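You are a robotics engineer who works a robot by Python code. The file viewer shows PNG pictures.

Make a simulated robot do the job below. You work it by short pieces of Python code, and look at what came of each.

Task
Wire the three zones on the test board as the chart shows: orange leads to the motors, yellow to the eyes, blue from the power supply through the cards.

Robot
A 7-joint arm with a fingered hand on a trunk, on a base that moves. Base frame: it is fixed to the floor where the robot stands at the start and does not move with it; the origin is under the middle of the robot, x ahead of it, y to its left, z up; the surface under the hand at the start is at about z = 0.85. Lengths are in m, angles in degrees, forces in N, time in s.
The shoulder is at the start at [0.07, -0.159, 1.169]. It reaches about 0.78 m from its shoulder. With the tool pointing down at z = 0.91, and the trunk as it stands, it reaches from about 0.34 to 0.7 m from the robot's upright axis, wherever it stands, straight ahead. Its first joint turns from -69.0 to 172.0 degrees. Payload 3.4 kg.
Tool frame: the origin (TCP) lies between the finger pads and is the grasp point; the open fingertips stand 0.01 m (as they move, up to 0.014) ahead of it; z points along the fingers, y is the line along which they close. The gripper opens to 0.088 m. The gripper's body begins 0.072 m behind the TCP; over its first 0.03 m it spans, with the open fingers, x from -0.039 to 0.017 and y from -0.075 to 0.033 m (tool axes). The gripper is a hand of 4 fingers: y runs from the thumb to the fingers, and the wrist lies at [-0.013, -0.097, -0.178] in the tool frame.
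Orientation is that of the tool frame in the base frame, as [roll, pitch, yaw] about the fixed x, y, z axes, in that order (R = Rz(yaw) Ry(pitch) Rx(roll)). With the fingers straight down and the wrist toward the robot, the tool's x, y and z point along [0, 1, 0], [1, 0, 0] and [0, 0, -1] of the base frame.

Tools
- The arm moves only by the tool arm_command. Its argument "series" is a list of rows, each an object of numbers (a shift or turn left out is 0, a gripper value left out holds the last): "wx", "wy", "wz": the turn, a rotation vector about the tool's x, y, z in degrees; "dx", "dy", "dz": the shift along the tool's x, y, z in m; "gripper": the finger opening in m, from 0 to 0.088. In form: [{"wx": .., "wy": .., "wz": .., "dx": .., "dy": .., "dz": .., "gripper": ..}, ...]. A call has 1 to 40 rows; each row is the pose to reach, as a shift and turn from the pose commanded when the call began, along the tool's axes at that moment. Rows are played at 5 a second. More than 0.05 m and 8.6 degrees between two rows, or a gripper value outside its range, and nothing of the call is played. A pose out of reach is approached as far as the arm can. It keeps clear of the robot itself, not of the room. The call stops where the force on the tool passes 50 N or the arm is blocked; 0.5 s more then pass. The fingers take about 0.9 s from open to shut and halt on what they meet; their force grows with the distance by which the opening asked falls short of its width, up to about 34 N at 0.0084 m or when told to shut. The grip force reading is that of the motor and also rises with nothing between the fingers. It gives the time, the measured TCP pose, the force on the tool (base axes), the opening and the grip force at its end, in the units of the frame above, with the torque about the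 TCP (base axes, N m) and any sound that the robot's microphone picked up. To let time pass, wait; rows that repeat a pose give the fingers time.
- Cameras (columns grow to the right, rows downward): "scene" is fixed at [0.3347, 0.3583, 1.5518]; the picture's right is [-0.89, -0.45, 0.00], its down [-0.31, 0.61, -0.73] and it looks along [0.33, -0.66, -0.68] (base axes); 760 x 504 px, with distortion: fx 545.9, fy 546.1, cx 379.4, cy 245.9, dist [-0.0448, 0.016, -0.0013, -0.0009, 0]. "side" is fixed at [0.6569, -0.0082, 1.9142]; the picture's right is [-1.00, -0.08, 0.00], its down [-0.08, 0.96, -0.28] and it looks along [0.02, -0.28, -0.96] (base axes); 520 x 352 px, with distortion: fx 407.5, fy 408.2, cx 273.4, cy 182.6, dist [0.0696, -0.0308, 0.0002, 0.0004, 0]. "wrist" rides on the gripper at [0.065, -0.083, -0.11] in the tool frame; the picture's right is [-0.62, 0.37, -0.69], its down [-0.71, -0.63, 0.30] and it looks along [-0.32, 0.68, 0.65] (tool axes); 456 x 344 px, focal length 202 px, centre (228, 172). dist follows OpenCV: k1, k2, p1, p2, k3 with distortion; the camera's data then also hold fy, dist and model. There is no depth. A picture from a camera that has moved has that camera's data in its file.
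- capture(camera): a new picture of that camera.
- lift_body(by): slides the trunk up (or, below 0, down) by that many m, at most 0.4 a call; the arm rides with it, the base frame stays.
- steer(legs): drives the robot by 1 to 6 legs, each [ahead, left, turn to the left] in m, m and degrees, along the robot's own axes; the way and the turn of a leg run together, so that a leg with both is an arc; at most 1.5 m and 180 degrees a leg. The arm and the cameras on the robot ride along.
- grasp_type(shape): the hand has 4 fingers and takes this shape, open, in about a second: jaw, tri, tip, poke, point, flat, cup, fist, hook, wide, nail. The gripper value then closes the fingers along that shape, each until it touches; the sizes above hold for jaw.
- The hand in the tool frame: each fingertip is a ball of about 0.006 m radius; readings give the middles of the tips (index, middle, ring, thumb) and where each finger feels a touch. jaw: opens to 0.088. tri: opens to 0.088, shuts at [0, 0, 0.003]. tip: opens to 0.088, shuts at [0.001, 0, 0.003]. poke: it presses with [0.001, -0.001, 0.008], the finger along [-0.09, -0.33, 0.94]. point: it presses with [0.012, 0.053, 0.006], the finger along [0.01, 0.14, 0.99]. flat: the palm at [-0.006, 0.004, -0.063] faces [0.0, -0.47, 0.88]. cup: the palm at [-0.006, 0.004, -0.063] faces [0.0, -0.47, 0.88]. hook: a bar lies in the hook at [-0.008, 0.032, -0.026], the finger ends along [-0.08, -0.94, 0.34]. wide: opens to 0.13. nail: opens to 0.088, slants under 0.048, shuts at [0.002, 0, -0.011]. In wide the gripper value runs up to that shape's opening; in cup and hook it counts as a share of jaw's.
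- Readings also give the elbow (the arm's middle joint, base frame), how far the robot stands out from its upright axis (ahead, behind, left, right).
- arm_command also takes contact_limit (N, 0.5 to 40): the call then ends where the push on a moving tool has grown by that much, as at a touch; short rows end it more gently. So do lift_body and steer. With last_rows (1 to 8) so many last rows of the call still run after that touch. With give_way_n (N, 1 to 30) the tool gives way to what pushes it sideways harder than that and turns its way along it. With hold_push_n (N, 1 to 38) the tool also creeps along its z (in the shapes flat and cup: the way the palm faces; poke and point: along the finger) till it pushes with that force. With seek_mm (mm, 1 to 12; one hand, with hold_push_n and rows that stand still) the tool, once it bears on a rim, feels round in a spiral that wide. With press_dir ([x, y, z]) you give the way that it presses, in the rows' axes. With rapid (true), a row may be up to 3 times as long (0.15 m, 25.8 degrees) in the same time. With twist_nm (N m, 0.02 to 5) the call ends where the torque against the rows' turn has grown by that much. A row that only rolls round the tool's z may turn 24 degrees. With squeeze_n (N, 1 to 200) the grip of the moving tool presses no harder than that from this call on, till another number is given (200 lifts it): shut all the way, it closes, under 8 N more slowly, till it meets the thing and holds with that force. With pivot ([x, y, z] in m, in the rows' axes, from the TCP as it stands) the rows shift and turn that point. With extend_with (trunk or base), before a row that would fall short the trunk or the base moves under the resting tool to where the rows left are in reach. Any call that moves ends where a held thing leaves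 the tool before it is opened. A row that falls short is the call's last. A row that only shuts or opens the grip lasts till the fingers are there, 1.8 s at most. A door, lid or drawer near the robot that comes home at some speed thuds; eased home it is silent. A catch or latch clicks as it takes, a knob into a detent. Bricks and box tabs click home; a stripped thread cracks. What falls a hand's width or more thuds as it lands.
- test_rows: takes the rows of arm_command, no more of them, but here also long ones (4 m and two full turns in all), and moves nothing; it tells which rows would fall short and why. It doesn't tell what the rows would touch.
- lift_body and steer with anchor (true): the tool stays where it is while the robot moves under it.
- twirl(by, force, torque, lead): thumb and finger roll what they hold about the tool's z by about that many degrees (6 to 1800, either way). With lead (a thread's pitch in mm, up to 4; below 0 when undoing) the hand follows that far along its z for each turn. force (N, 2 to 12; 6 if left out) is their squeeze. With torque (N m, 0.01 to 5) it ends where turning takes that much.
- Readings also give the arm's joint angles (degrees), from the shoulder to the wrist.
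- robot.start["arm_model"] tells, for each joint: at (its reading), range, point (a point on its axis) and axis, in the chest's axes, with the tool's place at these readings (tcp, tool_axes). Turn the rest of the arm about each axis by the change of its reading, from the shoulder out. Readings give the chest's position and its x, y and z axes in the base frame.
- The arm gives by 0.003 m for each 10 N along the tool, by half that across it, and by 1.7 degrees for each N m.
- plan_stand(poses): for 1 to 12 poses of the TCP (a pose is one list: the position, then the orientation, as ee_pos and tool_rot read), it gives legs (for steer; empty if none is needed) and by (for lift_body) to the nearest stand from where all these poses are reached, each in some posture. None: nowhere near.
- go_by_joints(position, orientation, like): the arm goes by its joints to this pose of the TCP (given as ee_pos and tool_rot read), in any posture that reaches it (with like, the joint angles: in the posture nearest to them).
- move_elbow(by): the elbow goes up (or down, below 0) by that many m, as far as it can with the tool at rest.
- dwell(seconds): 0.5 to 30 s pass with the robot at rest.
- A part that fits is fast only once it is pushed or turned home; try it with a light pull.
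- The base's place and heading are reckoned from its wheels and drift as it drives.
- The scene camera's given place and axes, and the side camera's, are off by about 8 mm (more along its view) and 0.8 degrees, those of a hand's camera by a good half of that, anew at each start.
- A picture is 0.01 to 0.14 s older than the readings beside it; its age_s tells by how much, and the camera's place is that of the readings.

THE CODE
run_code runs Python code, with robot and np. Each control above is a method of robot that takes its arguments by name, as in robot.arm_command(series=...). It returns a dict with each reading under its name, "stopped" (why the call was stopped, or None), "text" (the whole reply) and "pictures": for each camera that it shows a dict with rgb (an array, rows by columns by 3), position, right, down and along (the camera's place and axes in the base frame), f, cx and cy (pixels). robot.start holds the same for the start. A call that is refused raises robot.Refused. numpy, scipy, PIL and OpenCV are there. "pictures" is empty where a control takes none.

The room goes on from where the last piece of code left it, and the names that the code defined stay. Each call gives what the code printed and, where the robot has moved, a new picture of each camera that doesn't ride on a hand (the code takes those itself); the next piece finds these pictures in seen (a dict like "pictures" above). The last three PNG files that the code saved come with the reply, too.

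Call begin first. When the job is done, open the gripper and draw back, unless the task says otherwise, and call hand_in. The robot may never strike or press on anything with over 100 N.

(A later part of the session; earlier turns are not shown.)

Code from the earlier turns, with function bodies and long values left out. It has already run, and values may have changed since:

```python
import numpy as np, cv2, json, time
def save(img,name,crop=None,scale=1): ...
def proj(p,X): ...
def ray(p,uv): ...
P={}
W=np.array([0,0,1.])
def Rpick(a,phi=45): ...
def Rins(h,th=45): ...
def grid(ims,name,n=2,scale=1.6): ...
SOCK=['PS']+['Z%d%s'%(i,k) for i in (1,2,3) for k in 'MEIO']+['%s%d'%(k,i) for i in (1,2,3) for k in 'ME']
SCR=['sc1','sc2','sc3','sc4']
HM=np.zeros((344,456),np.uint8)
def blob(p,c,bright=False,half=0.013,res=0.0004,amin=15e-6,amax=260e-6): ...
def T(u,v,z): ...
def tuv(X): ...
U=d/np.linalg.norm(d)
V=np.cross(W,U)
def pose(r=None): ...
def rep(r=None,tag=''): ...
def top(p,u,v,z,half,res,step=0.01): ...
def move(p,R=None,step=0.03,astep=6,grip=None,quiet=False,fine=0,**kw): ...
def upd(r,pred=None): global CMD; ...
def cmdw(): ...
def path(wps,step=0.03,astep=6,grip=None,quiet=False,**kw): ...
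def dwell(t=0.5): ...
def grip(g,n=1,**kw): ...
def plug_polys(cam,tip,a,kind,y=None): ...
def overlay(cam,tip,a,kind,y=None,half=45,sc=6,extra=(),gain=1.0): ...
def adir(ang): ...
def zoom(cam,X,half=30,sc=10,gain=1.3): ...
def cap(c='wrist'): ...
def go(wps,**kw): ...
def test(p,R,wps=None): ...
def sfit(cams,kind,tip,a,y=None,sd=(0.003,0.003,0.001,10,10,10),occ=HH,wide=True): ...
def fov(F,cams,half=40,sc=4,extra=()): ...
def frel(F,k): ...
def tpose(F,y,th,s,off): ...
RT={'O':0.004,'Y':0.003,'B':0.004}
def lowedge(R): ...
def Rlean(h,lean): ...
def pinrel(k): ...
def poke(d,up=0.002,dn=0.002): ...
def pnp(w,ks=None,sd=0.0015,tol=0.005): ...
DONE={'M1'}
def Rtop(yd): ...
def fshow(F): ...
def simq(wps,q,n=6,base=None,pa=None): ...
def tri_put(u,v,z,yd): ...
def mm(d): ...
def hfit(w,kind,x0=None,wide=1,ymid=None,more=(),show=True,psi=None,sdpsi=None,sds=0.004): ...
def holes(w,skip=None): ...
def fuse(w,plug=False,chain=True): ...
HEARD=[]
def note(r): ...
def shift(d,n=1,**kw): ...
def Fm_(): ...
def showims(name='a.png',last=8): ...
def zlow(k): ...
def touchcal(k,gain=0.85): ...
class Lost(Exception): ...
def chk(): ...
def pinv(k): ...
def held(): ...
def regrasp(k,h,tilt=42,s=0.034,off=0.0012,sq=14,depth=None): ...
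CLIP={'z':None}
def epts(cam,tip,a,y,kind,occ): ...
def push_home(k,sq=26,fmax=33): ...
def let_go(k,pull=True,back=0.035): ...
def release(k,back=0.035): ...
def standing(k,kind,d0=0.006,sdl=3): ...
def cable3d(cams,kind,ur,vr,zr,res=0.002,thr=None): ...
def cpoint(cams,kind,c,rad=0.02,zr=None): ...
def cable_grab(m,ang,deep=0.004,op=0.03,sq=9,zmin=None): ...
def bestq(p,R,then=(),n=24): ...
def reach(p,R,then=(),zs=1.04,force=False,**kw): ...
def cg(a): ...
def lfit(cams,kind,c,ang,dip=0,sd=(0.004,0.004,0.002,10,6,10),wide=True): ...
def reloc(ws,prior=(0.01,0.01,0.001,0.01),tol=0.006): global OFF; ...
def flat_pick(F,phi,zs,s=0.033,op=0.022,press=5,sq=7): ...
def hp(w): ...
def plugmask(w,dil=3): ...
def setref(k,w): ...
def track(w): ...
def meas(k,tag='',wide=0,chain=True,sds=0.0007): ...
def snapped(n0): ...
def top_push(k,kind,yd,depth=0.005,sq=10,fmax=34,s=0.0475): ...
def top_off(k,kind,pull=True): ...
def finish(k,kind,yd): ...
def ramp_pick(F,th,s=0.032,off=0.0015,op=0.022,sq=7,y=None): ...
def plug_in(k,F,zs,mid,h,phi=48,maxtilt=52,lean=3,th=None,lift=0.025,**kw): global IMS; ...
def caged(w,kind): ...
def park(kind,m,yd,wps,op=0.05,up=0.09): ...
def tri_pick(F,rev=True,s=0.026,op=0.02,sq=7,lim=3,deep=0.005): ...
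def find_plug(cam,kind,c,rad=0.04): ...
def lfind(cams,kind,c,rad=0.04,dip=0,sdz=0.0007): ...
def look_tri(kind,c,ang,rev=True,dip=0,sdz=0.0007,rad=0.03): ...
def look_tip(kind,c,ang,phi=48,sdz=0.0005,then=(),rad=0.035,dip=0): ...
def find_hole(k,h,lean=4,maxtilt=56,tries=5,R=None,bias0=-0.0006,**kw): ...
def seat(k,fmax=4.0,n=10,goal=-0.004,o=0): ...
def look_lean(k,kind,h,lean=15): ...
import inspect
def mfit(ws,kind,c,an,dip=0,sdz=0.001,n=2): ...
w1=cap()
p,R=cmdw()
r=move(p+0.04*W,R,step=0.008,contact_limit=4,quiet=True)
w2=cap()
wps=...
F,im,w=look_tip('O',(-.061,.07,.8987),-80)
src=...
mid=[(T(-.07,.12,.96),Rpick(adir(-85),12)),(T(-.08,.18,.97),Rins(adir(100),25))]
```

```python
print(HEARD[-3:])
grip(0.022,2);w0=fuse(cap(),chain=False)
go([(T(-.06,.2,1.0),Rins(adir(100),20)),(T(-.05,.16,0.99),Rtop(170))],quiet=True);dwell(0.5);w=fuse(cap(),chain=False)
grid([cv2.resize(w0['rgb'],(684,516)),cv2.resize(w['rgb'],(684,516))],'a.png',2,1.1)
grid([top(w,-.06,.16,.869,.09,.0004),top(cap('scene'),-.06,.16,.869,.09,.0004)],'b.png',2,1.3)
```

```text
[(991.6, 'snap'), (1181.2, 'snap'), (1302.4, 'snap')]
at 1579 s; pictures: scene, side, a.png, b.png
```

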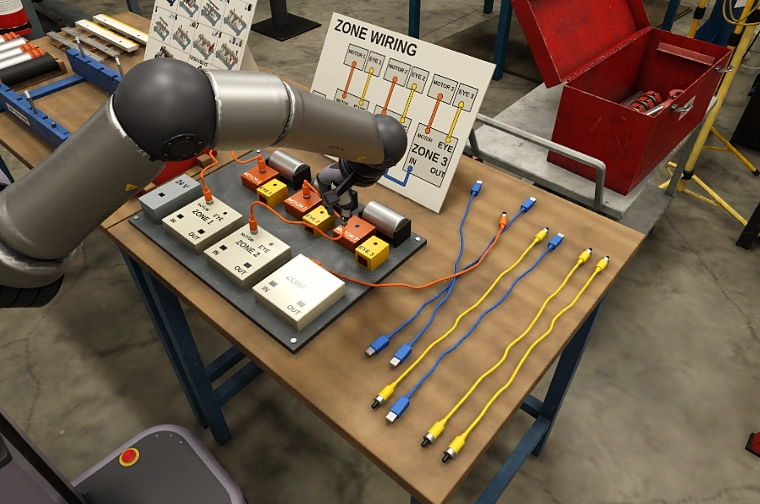

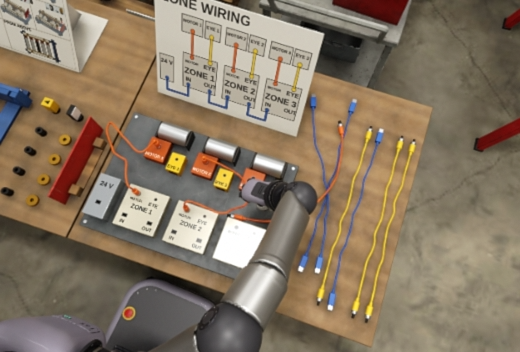

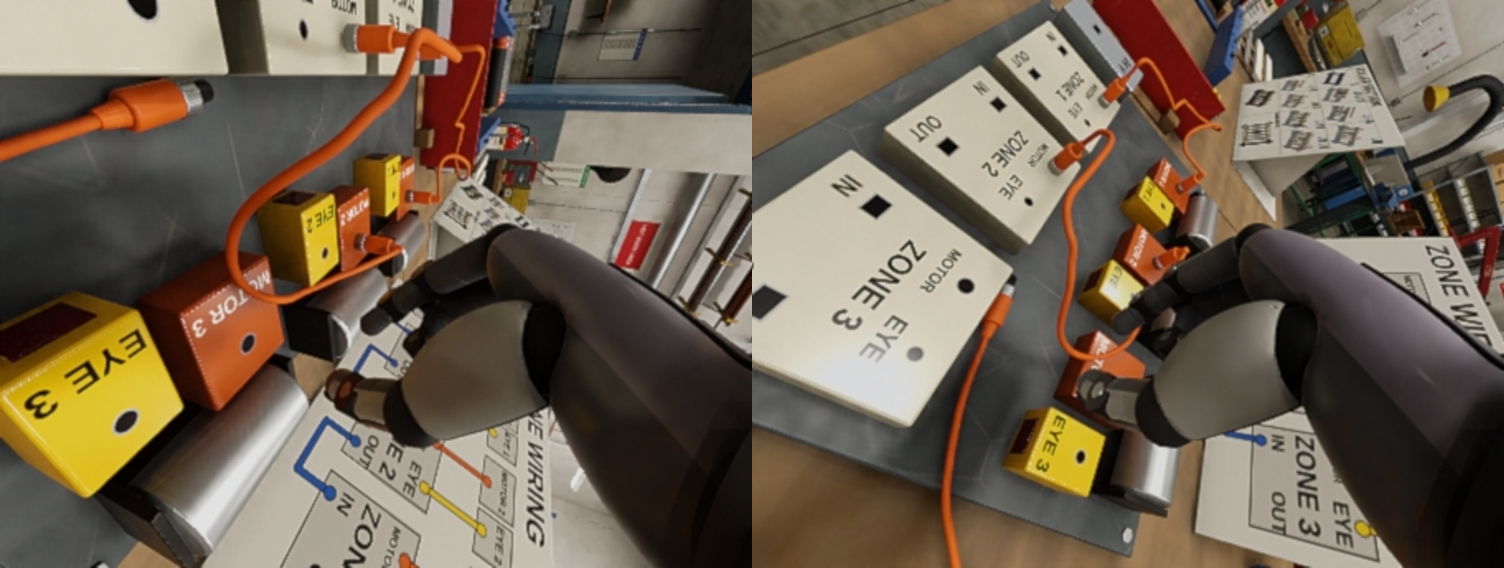

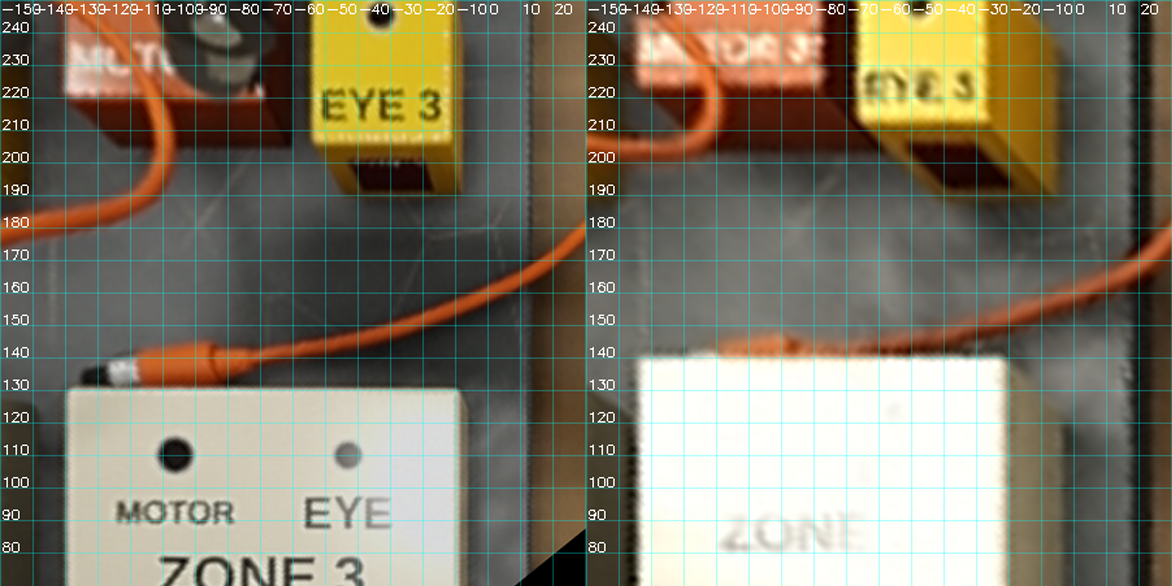

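```python
upd(robot.grasp_type(shape='tri'))
go([(T(.04,.195,.93),Rtop(135))],quiet=True,grip=0.024);dwell(0.5);w2=fuse(cap(),chain=False)
s=cap('scene');sd=cap('side')
m,t=cpoint([w,w2,s],'O',(.04,.195,.862),0.015,(.852,.885))
grid([top(w2,.03,.19,m[2],.06,.0003),top(w,.03,.19,m[2],.06,.0003),top(s,.03,.19,m[2],.06,.0003)],'a.png',3,1.1)
```

```text
cable at [0.0351 0.1857 0.8657] ang 44 slope -2 spread [0.9 4.6 5.5] max 1.05
at 1582 s; pictures: scene, side, a.png
```

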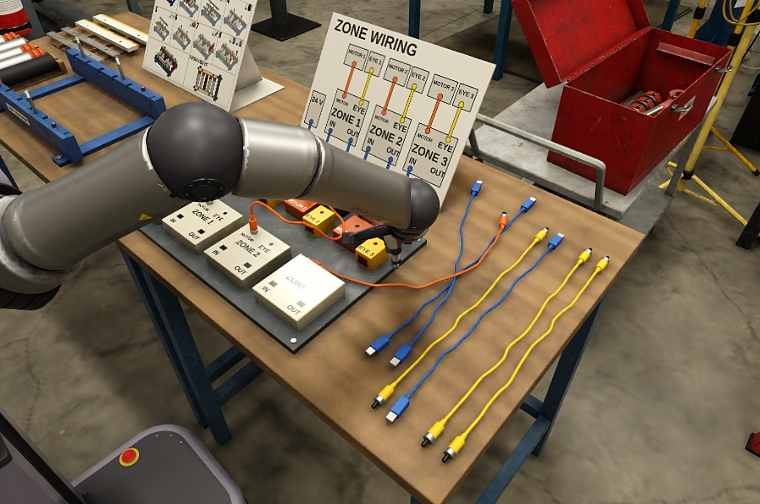

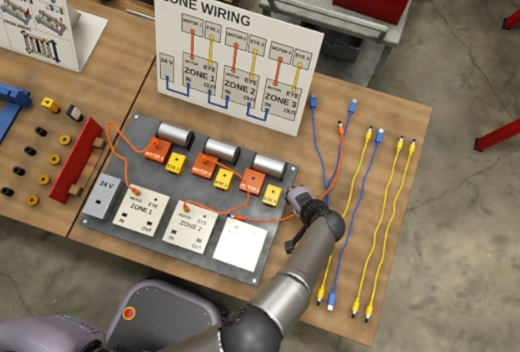

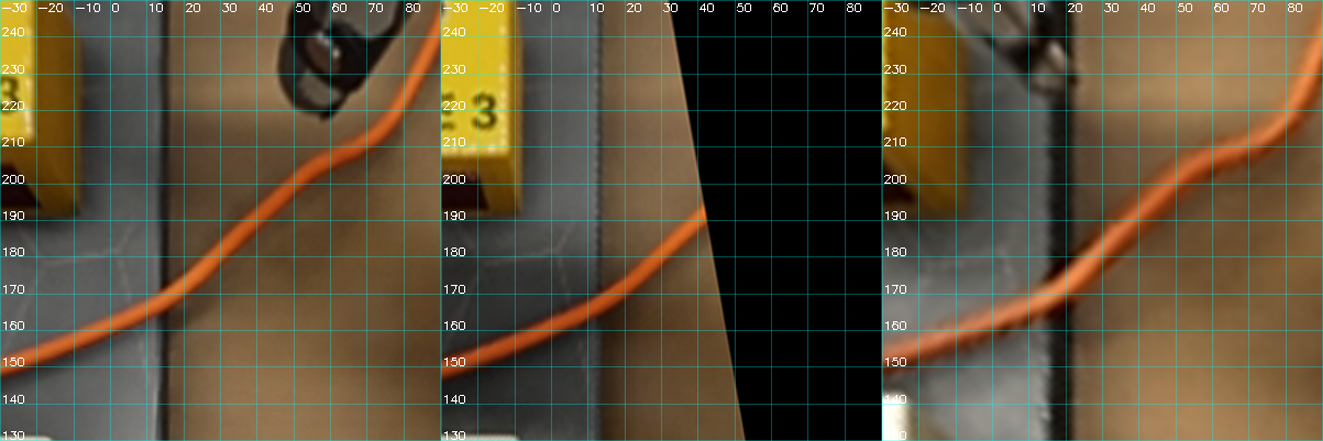

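```python
R,wg=cable_grab((.042,.193,.8655),135,deep=0.004,op=0.02)
r=path([(T(.04,.2,.90),R),(T(.02,.21,.96),R)],step=0.02,contact_limit=3.5);dwell(0.5)
w=fuse(cap(),chain=False)
grid([wg['rgb'],w['rgb']],'a.png',2,1.5)
save(cap('scene')['rgb'],'b.png',(220,150,540,380),3)
```

```text
grab [0.0423 0.1914 0.8622] None 0.0
 t 1592.0 uvz [0.0201 0.2112 0.9601] Fuvw [ 0.6 -0.4 -0.3] w 0.0 gf 9.5 q [137  34  -4  81  22 -44 -92]   {}
at 1593 s; pictures: scene, side, a.png, b.png
```

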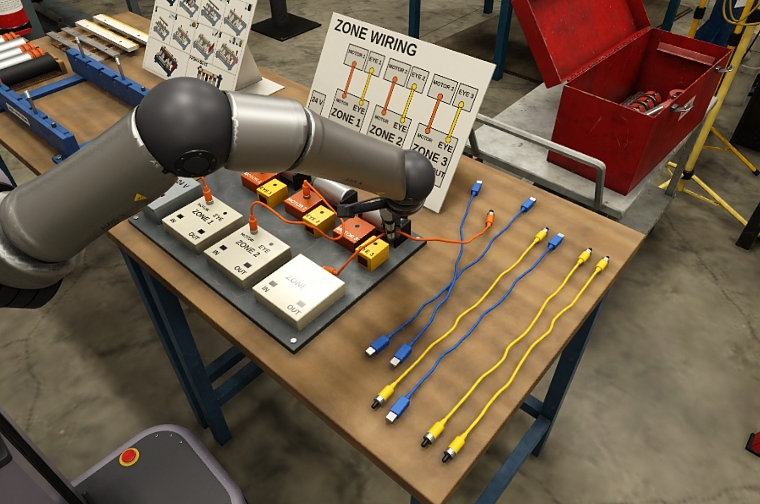

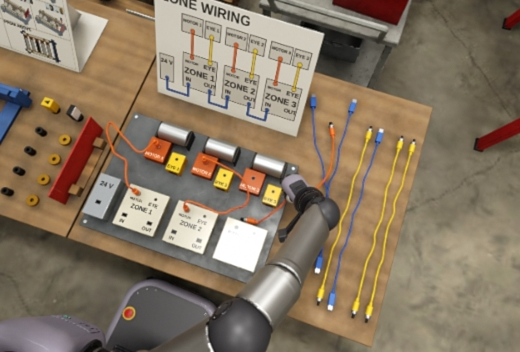

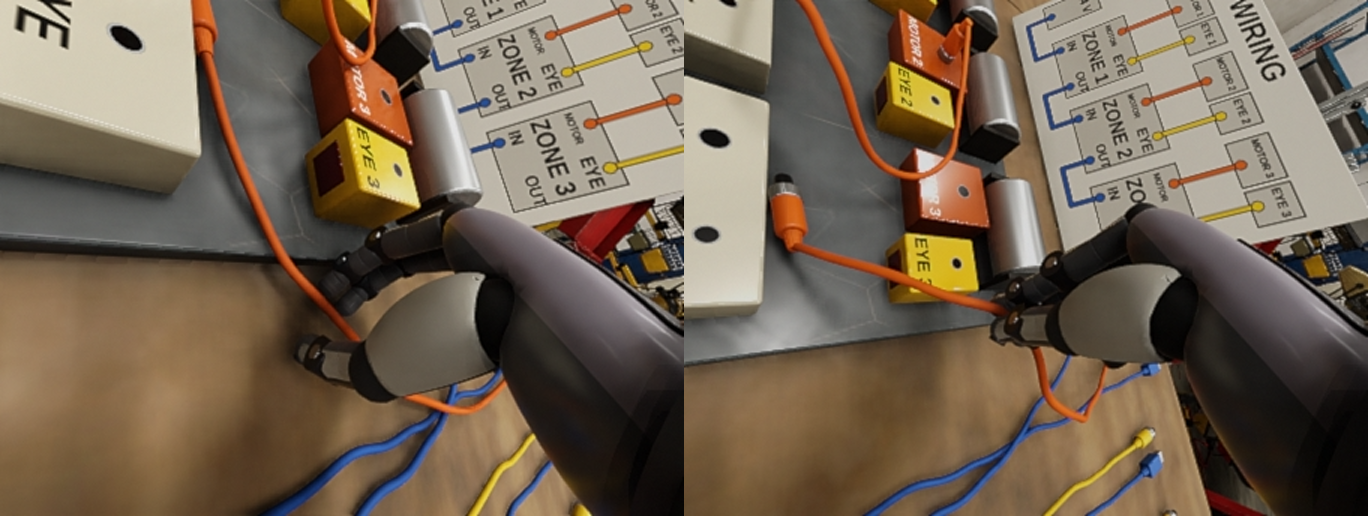

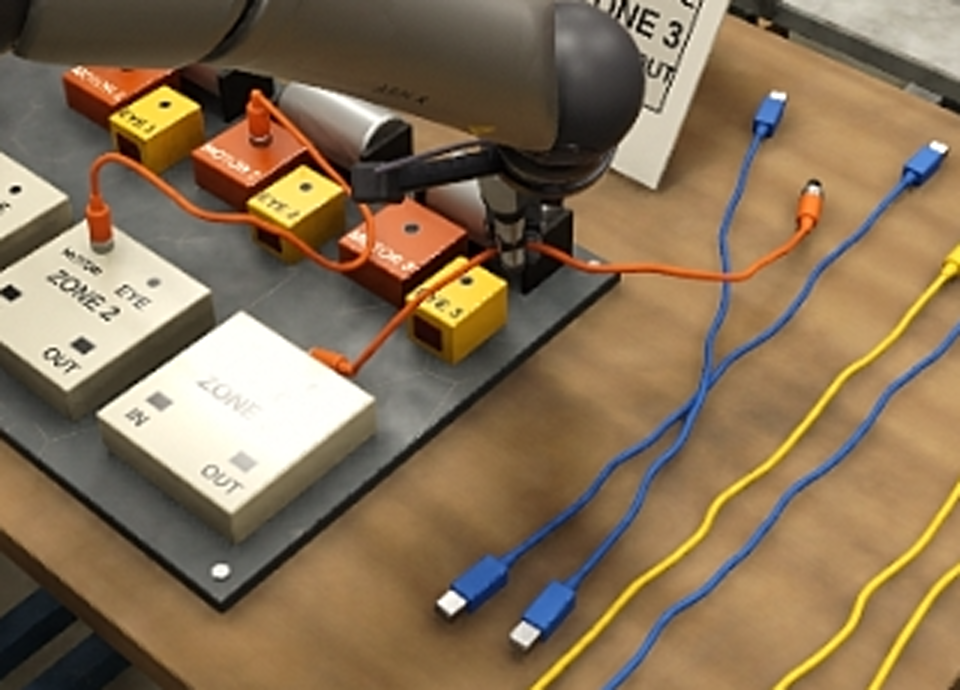

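```python
r=go([(T(-.01,.185,1.02),Rtop(140)),(T(-.03,.17,1.07),Rtop(155)),(T(-.05,.11,1.08),Rtop(178))],step=0.02,contact_limit=3.5);dwell(1)
w=fuse(cap(),chain=False);s=cap('scene');sd=cap('side')
save(w['rgb'],'a.png',None,1.6)
save(s['rgb'],'b.png',(200,100,540,380),3)
```

```text
t 1600.8 uvz [-0.0529  0.1112  1.079 ] Fuvw [-0.   0.6  0.2] w 0.0 gf 9.0 q [ 159   31   -2   92    8  -72 -106]   {}
at 1602 s; pictures: scene, side, a.png, b.png
```

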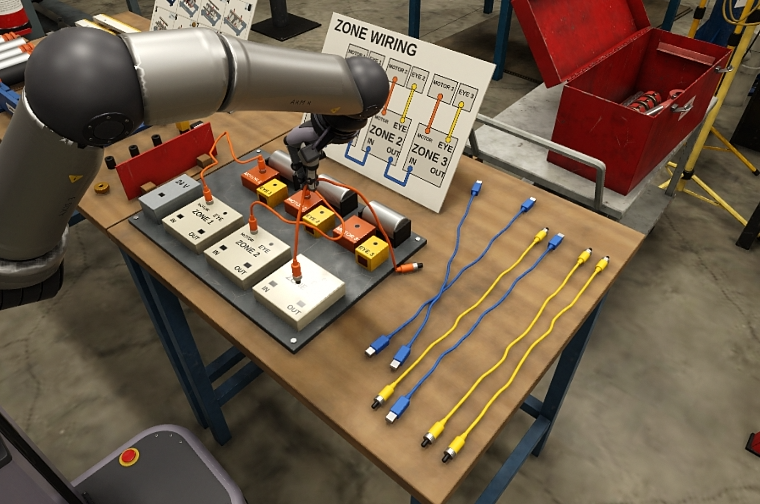

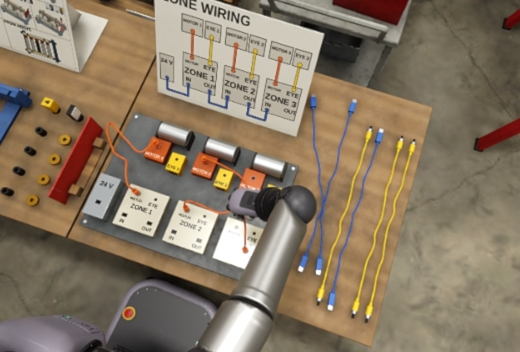

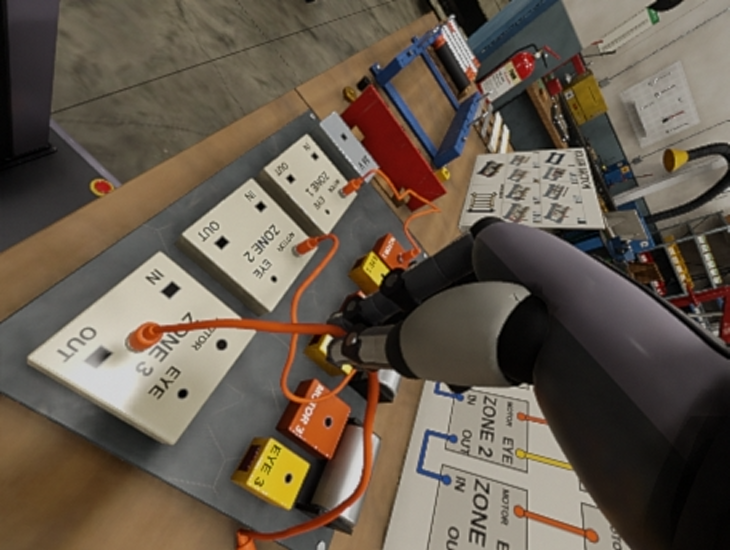

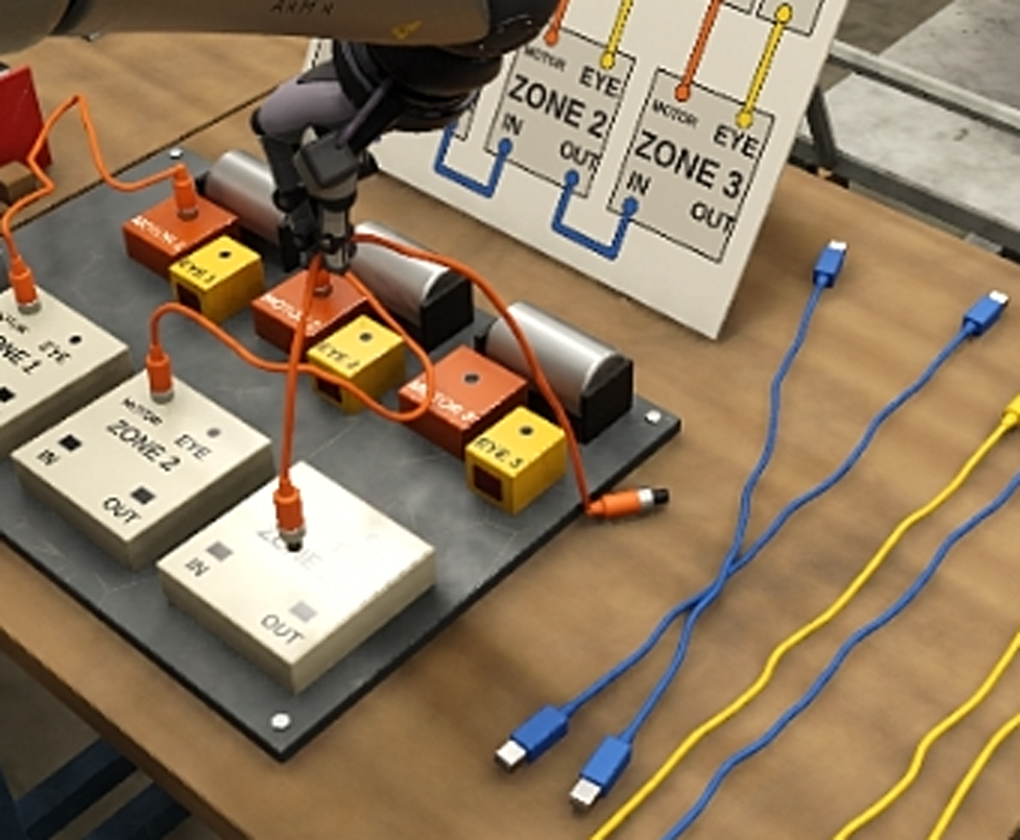

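```python
def tri_(obs):
    A=np.zeros((3,3));b=np.zeros(3)
    for c,uv in obs:
        d=ray(c,uv);d=d/np.linalg.norm(d);M=np.eye(3)-np.outer(d,d);A+=M;b+=M@c['position']
    return np.linalg.solve(A,b)
X=tri_([(w,(143/1.6,337/1.6)),(s,(200+288/3,100+510/3))]);print(tuv(X))
Fh=sfit([s,w,sd],'O',X-0.028*W,-W,U,sd=(0.003,0.003,0.003,8,8,3),occ=HM);fshow(Fh);frel(Fh,'Z3M')
save(fov(Fh,[s,w,sd],25,7),'a.png')
```

```text
[-0.0385  0.0545  0.9535]
O centre [-0.0386  0.0546  0.9518] ang/dip [151.6  86.8] y [ 1.    0.   -0.05] sc 600 sg [0.4 0.3 0.6 0.8 0.6 0.1]
Z3M tip [ 45.8 -52.5  35.6] top leans (u,v) [ 2.8 -1.5] sc 600 sg [0.4 0.3 0.6 0.8 0.6 0.1]
at 1602 s; pictures: a.png
```

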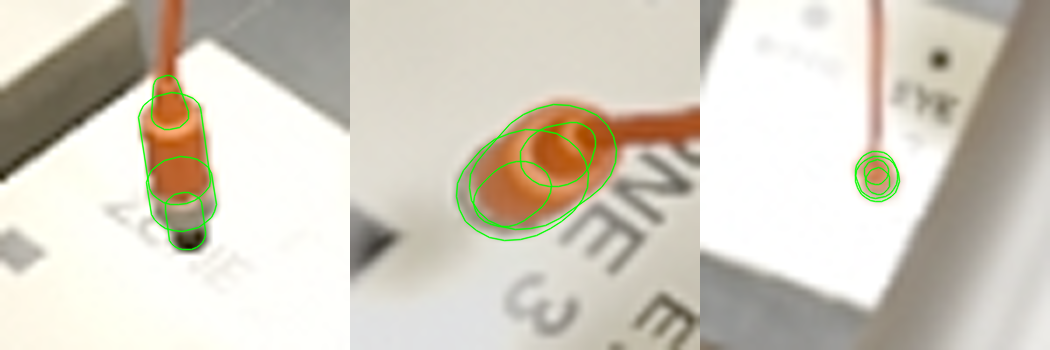

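```python
for c in (s,sd):
    for k in SOCK:
        if k in DONE: continue
        b=blob(c,P[k],k in SCR)
        if b: print(c['cam'],k,np.round(b['uv']-proj(c,P[k]),2),end=' | ')
    print()
HG={}
def hmeas(k,kind,tag='',wide=True,sdp=0.002,sdl=4,wait=0.7,cams=('scene','side')):
    note(dwell(wait));w=fuse(cap(),chain=False);cs=[cap(c) for c in cams[:1]]+[w]+[cap(c) for c in cams[1:]];p,R=w['tool']
    t0=HG.get('fix',None);t0=p+R@HG['t'] if t0 is None else t0;a0=HG['a']
    CLIP['z']=P[k][2]
    try: Fh=sfit(cs,kind,t0,a0,HG.get('y',U),sd=(sdp,sdp,sdp,sdl,sdl,10),occ=HM,wide=wide)
    finally: CLIP['z']=None
    HG.update(t=R.T@(Fh['tip']-p),a=Fh['a'],y=Fh['y'],F=Fh,cs=cs);print('%-6s'%tag,end='');frel(Fh,k);HG.setdefault('ims',[]).append(fov(Fh,cs,22,5,extra=[P[k]]));return Fh['tip']-P[k]
p,R=w['tool'];HG.update(t=R.T@(Fh['tip']-p),a=Fh['a'],ims=[])
g=P['M3']+0.02*W-R@HG['t'];print(tuv(g))
go([(g+0.02*W,R),(g,R)],step=0.012,quiet=True)
e=hmeas('M3','O','over',sdp=0.005,sdl=6,wait=1.5)
grid(HG['ims'],'a.png',1,1.6)
```

```text
scene PS [-0.02  0.21] | scene Z1E [0.  0.1] | scene Z1I [0.07 0.22] | scene Z1O [0.02 0.14] | scene Z2E [0.01 0.07] | scene Z2I [0.01 0.06] | scene Z2O [-0.02  0.1 ] | scene Z3I [-0.18  0.06] | scene Z3O [-0.12  0.07] | scene E1 [0.15 0.21] | scene E2 [0.09 0.12] | scene M3 [0.23 0.06] | scene E3 [0.22 0.04] | 
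side PS [-0.02  0.24] | side Z1E [-0.15  0.07] | side Z1I [0.11 0.24] | side Z1O [0.07 0.23] | side Z2E [0.05 0.08] | side Z2I [0.01 0.17] | side Z2O [-0.12  0.19] | side Z3M [0.12 0.09] | side Z3E [-0.03  0.17] | side E1 [-0.09  0.06] | side E2 [-0.01  0.15] | side M3 [0.03 0.07] | 
[-0.1022  0.3003  1.064 ]
Traceback (most recent call last):
  File "code196", line 17, in <module>
    go([(g+0.02*W,R),(g,R)],step=0.012,quiet=True)
    ~~^^^^^^^^^^^^^^^^^^^^^^^^^^^^^^^^^^^^^^^^^^^^
  File "code52", line 18, in go
    if not t.startswith('every'): raise Short(t)
                                  ^^^^^^^^^^^^^^
Short: would fall short: row 4, 5 (row 4: the arm is stretched; short by 0.026 m and 0.0 degrees; no clear posture reaches the last pose from here; it does with the base 0.1 m ahead and 0.0 to the left; it does with the tool turned by [-29.0, 7.0, 0.0] degrees about the base axes; with extend_with the robot looks for a place from which the rows are in reach)
at 1602 s; pictures: scene, side
```

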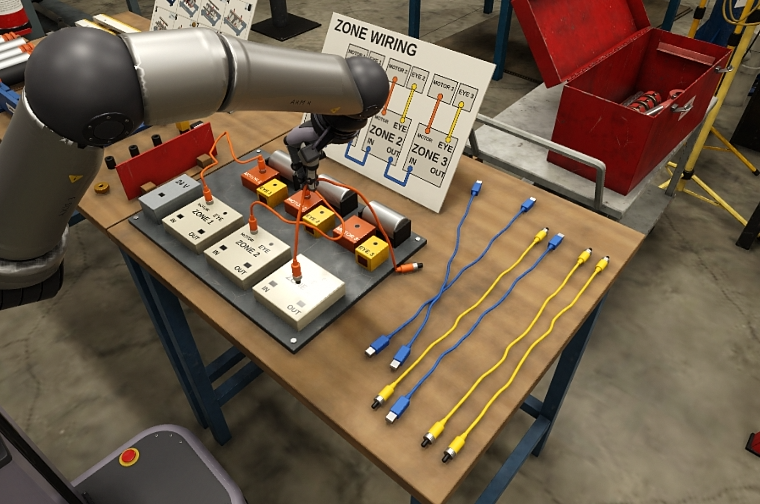

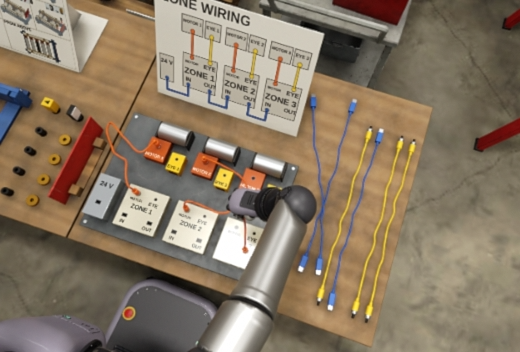

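```python
R=Rins(adir(80),35)
print(test(None,None,[(T(-.05,.11,1.095),R),(T(-.10,.285,1.095),R),(T(-.10,.285,1.05),R)]))
go([(T(-.05,.11,1.10),R)],step=0.012,astep=4,quiet=True);dwell(1.5)
HG['fix']=T(-.045,.07,.93)
e=hmeas('Z3M','O','hang',sdp=0.009,sdl=5);HG.pop('fix')
grid(HG['ims'][-1:],'a.png',1,1.6)
```

```text
every row is in reach
hang  Z3M tip [ 41.7 -31.3  41. ] top leans (u,v) [ 3.3 -3.9] sc 371 sg [0.5 0.6 0.8 0.8 1.  0.1]
at 1607 s; pictures: scene, side, a.png
```

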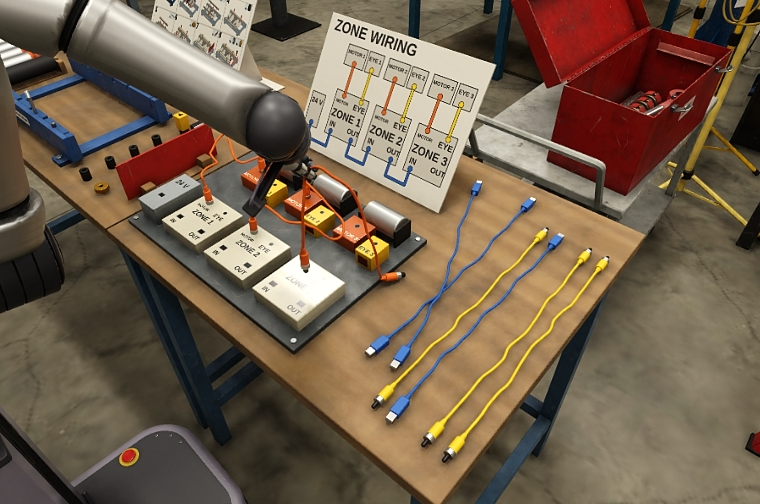

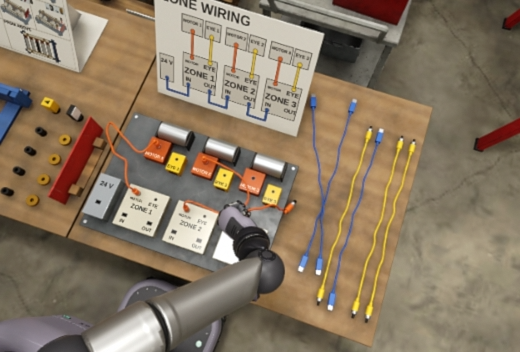

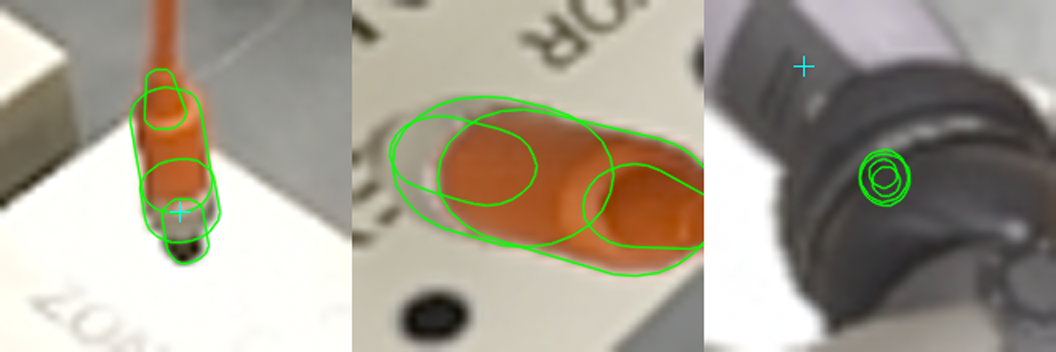

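```python
HG['ims']=[]
p,R=pose();g=P['M3']+0.022*W-R@HG['t'];print(tuv(g))
go([(g+0.02*W,R),(g,R)],step=0.012,quiet=True)
for i in range(3): e=hmeas('M3','O','over',sdp=0.004,sdl=5,wait=1.0,cams=('scene',))
grid(HG['ims'],'a.png',3,1.15)
```

```text
[-0.0951  0.2779  1.0819]
over  M3 tip [ 5.5 -3.  21.3] top leans (u,v) [-2.6 -0.9] sc 266 sg [0.5 0.6 0.8 1.1 1.2 0.1]
over  M3 tip [ 2.4 -2.2 21.8] top leans (u,v) [-2.3  2.7] sc 296 sg [0.4 0.5 0.8 0.9 1.  0.1]
over  M3 tip [ 3.8 -2.7 21.2] top leans (u,v) [-2.4  2.7] sc 291 sg [0.4 0.5 0.8 0.9 1.2 0.1]
at 1616 s; pictures: scene, side, a.png
```

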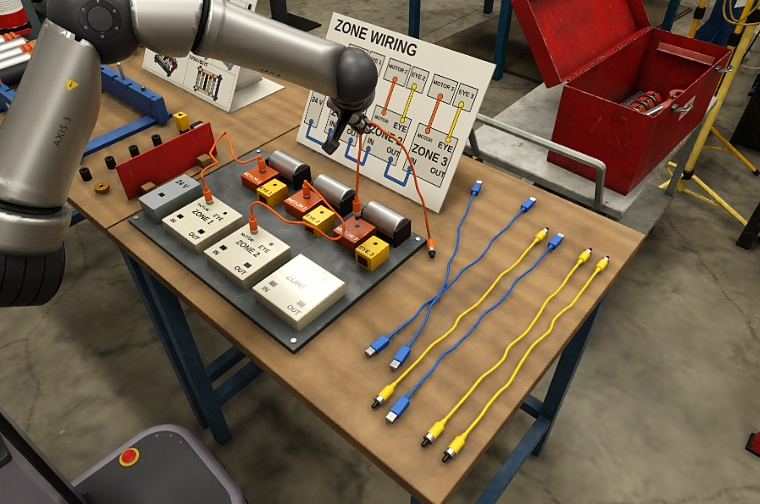

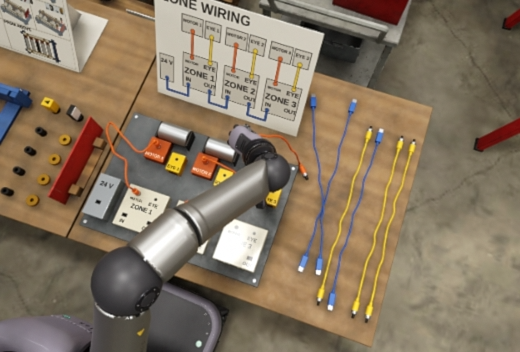

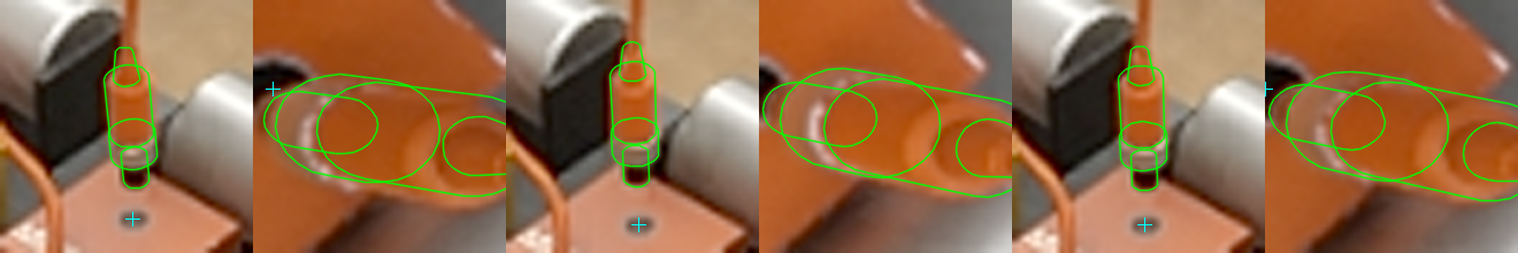

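```python
shift(T(0,0,0)*0-0.0035*U+0.0025*V-0.014*W,6)
HG['ims']=[]
for i in range(3): e=hmeas('M3','O','over',sdp=0.002,sdl=4,wait=1.3,cams=('scene',))
s,w=HG['cs']
grid([zoom(s,P['M3']+0.02*W,20,14),zoom(w,P['M3']+0.02*W,40,7),overlay(s,HG['F']['tip'],HG['F']['a'],'O',U,20,14),overlay(w,HG['F']['tip'],HG['F']['a'],'O',U,40,7)],'a.png',2,1)
```

```text
over  M3 tip [0.3 1.6 7.2] top leans (u,v) [-1.7  1.3] sc 294 sg [0.4 0.5 0.7 0.9 1.1 0.1]
over  M3 tip [-0.2  2.   6.8] top leans (u,v) [-2.7  3.1] sc 289 sg [0.4 0.5 0.7 0.8 1.  0.1]
over  M3 tip [-0.2  2.   6.7] top leans (u,v) [-2.6  3.1] sc 283 sg [0.4 0.5 0.7 0.8 1.  0.1]
zoom origin 336 197 scale 14
zoom origin -8 117 scale 7
at 1621 s; pictures: scene, side, a.png
```

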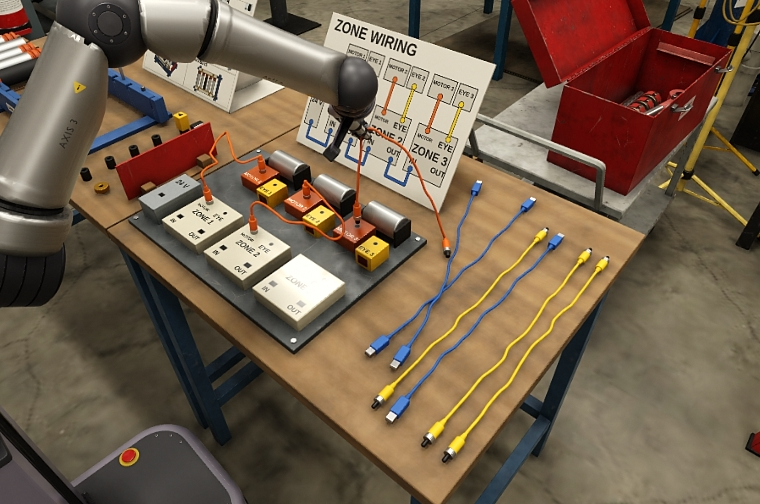

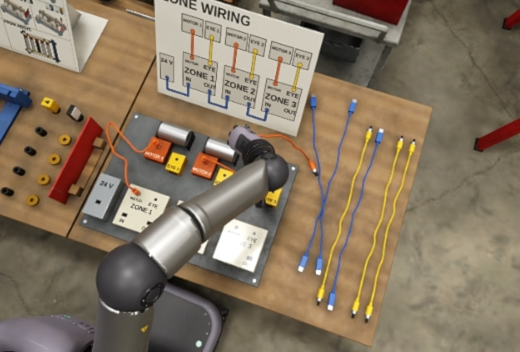

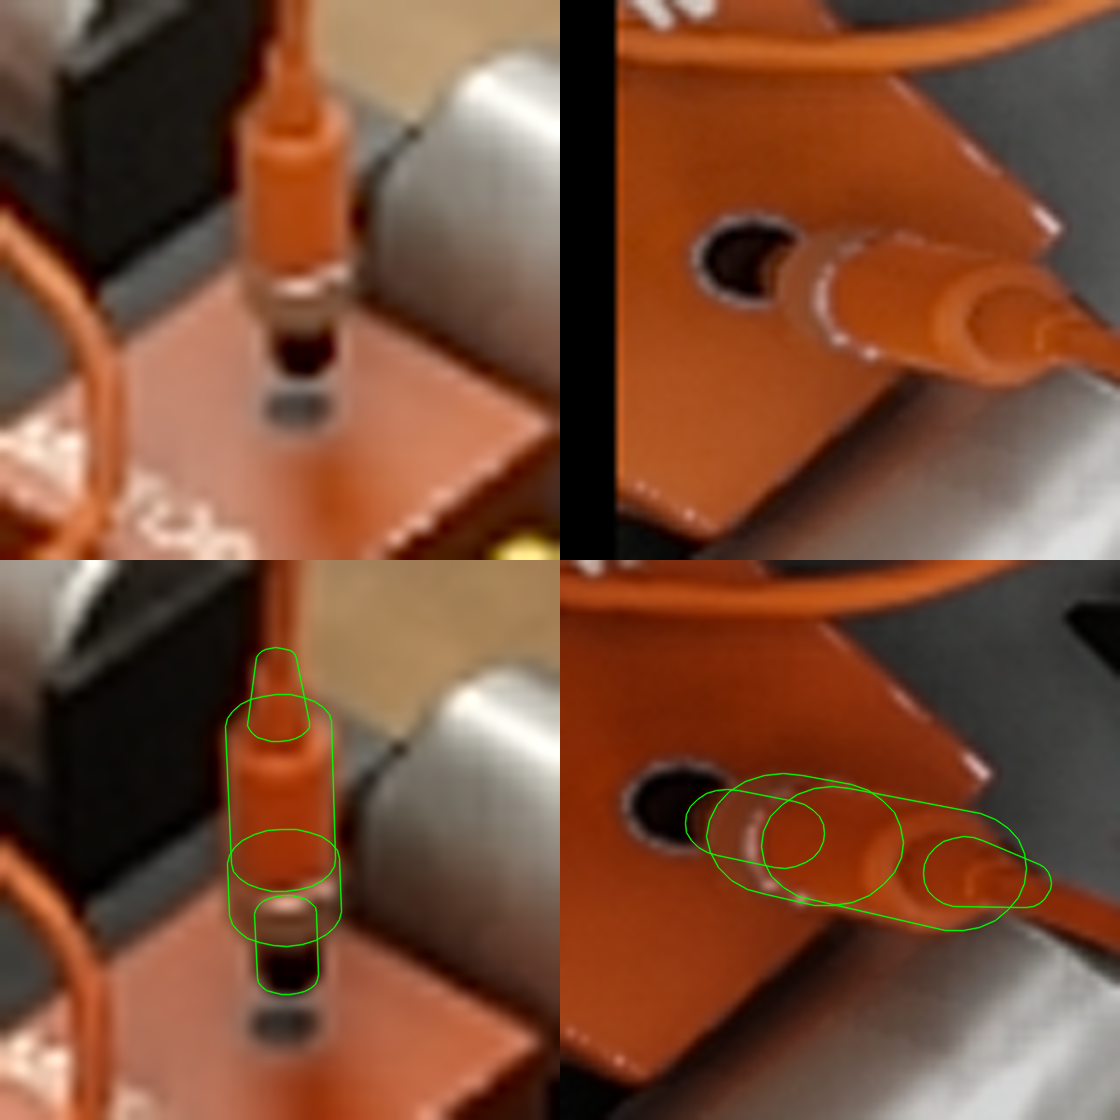

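```python
HG['ims']=[]
shift(-e*[1,1,0]*0.9-0.004*W,4);e=hmeas('M3','O','low',wait=1.5,cams=('scene',))
if np.linalg.norm(e[:2])>0.0008:
    shift(-e*[1,1,0]*0.8,2);e=hmeas('M3','O','low',wait=1.5,cams=('scene',))
for i in range(3):
    shift(-0.004*W,3);e=hmeas('M3','O','down',wait=0.8,cams=('scene',),sdp=0.003)
grid(HG['ims'],'a.png',3,1.15)
```

```text
low   M3 tip [ 0.4 -0.3  4.9] top leans (u,v) [-2.9  3.3] sc 299 sg [0.4 0.5 0.7 0.8 1.  0.1]
down  M3 tip [ 0.3  0.2 -0.3] top leans (u,v) [-0.3  0.7] sc 295 sg [0.4 0.5 0.8 0.8 1.  0.1]
down  M3 tip [ 5.1 -1.8 -3.9] top leans (u,v) [-8.3 -5.3] sc 219 sg [0.4 0.5 0.9 1.4 1.2 0.1]
down  M3 tip [ 6.3 -2.9 -1.5] top leans (u,v) [-13.8 -15.1] sc 197 sg [0.4 0.5 0.8 1.1 0.9 0.1]
at 1630 s; pictures: scene, side, a.png
```

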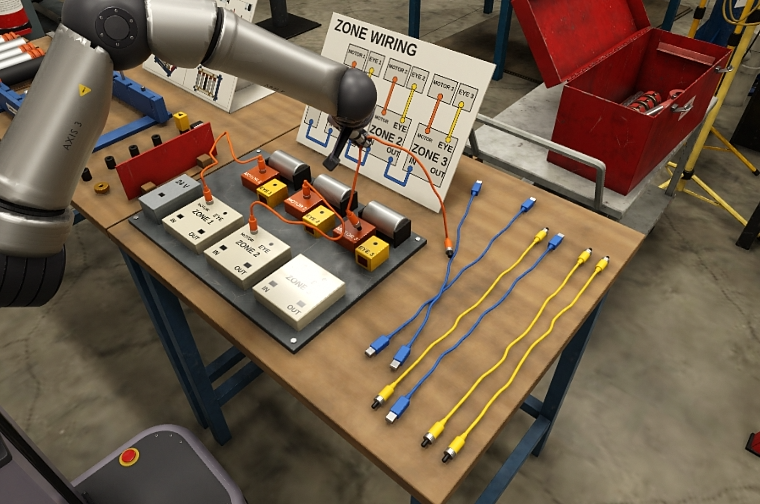

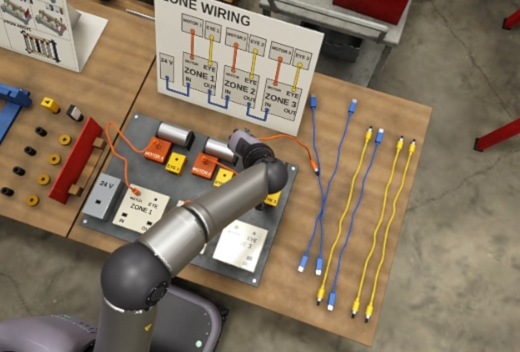

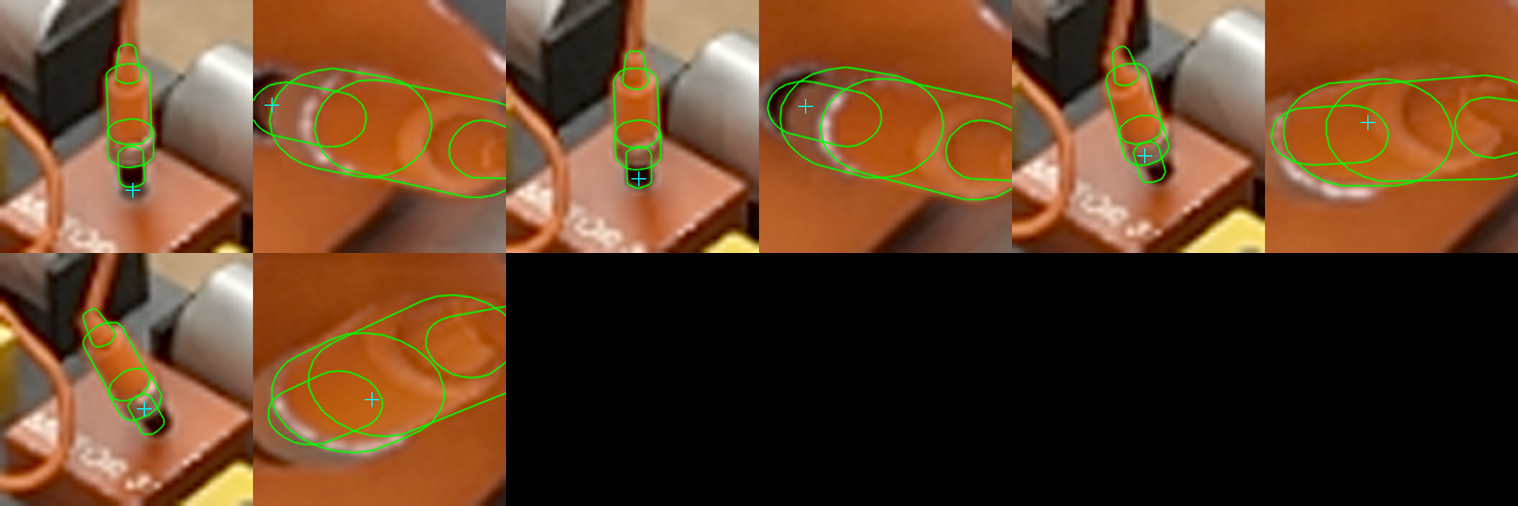

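```python
HG['ims']=[]
shift(0.0125*W,6);HG['fix']=P['M3']+0.004*W;HG['a']=-W;e=hmeas('M3','O','up',wait=3,cams=('scene',),sdp=0.003);HG.pop('fix')
e=hmeas('M3','O','up',wait=1,cams=('scene',))
s,w=HG['cs']
def zz(c,X,half,sc,gain=1.4,F=None,kind='O'):
    cc=np.round(proj(c,X)).astype(int);x0,y0=cc-half
    im=np.pad(c['rgb'],((200,200),(200,200),(0,0)))[y0+200:y0+200+2*half,x0+200:x0+200+2*half]
    im=cv2.resize((255*(im/255.)**(1/gain)).astype(np.uint8),None,fx=sc,fy=sc,interpolation=cv2.INTER_CUBIC)
    f=lambda q:np.round(((q-[x0,y0])+.5)*sc-.5).astype(np.int32)
    if F is not None:
        for nm,A,B in plug_polys(c,F['tip'],F['a'],kind,F['y']): cv2.polylines(im,[cv2.convexHull(f(np.vstack([A,B])))],True,(0,255,0),1,cv2.LINE_AA)
        cv2.drawMarker(im,tuple(int(t) for t in f(proj(c,X))),(0,255,255),cv2.MARKER_CROSS,12,1)
    return im
X=P['M3']
grid([zz(s,X,12,22),zz(w,X,22,12),zz(s,X,12,22,F=HG['F']),zz(w,X,22,12,F=HG['F'])],'a.png',2,1)
print(RT,tuv(w['position']),tuv(s['position']),w['ks'])
```

```text
up    M3 tip [-0.1  0.6  1.8] top leans (u,v) [-4.   2.9] sc 287 sg [0.5 0.5 0.8 0.9 1.  0.1]
up    M3 tip [0.3 0.4 2.6] top leans (u,v) [-3.9  3.1] sc 276 sg [0.4 0.5 0.8 0.9 1.  0.1]
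{'O': 0.004, 'Y': 0.003, 'B': 0.004} [-0.0436  0.1541  1.1154] [ 0.4496 -0.3058  1.5509] ['E2']
at 1636 s; pictures: scene, side, a.png
```

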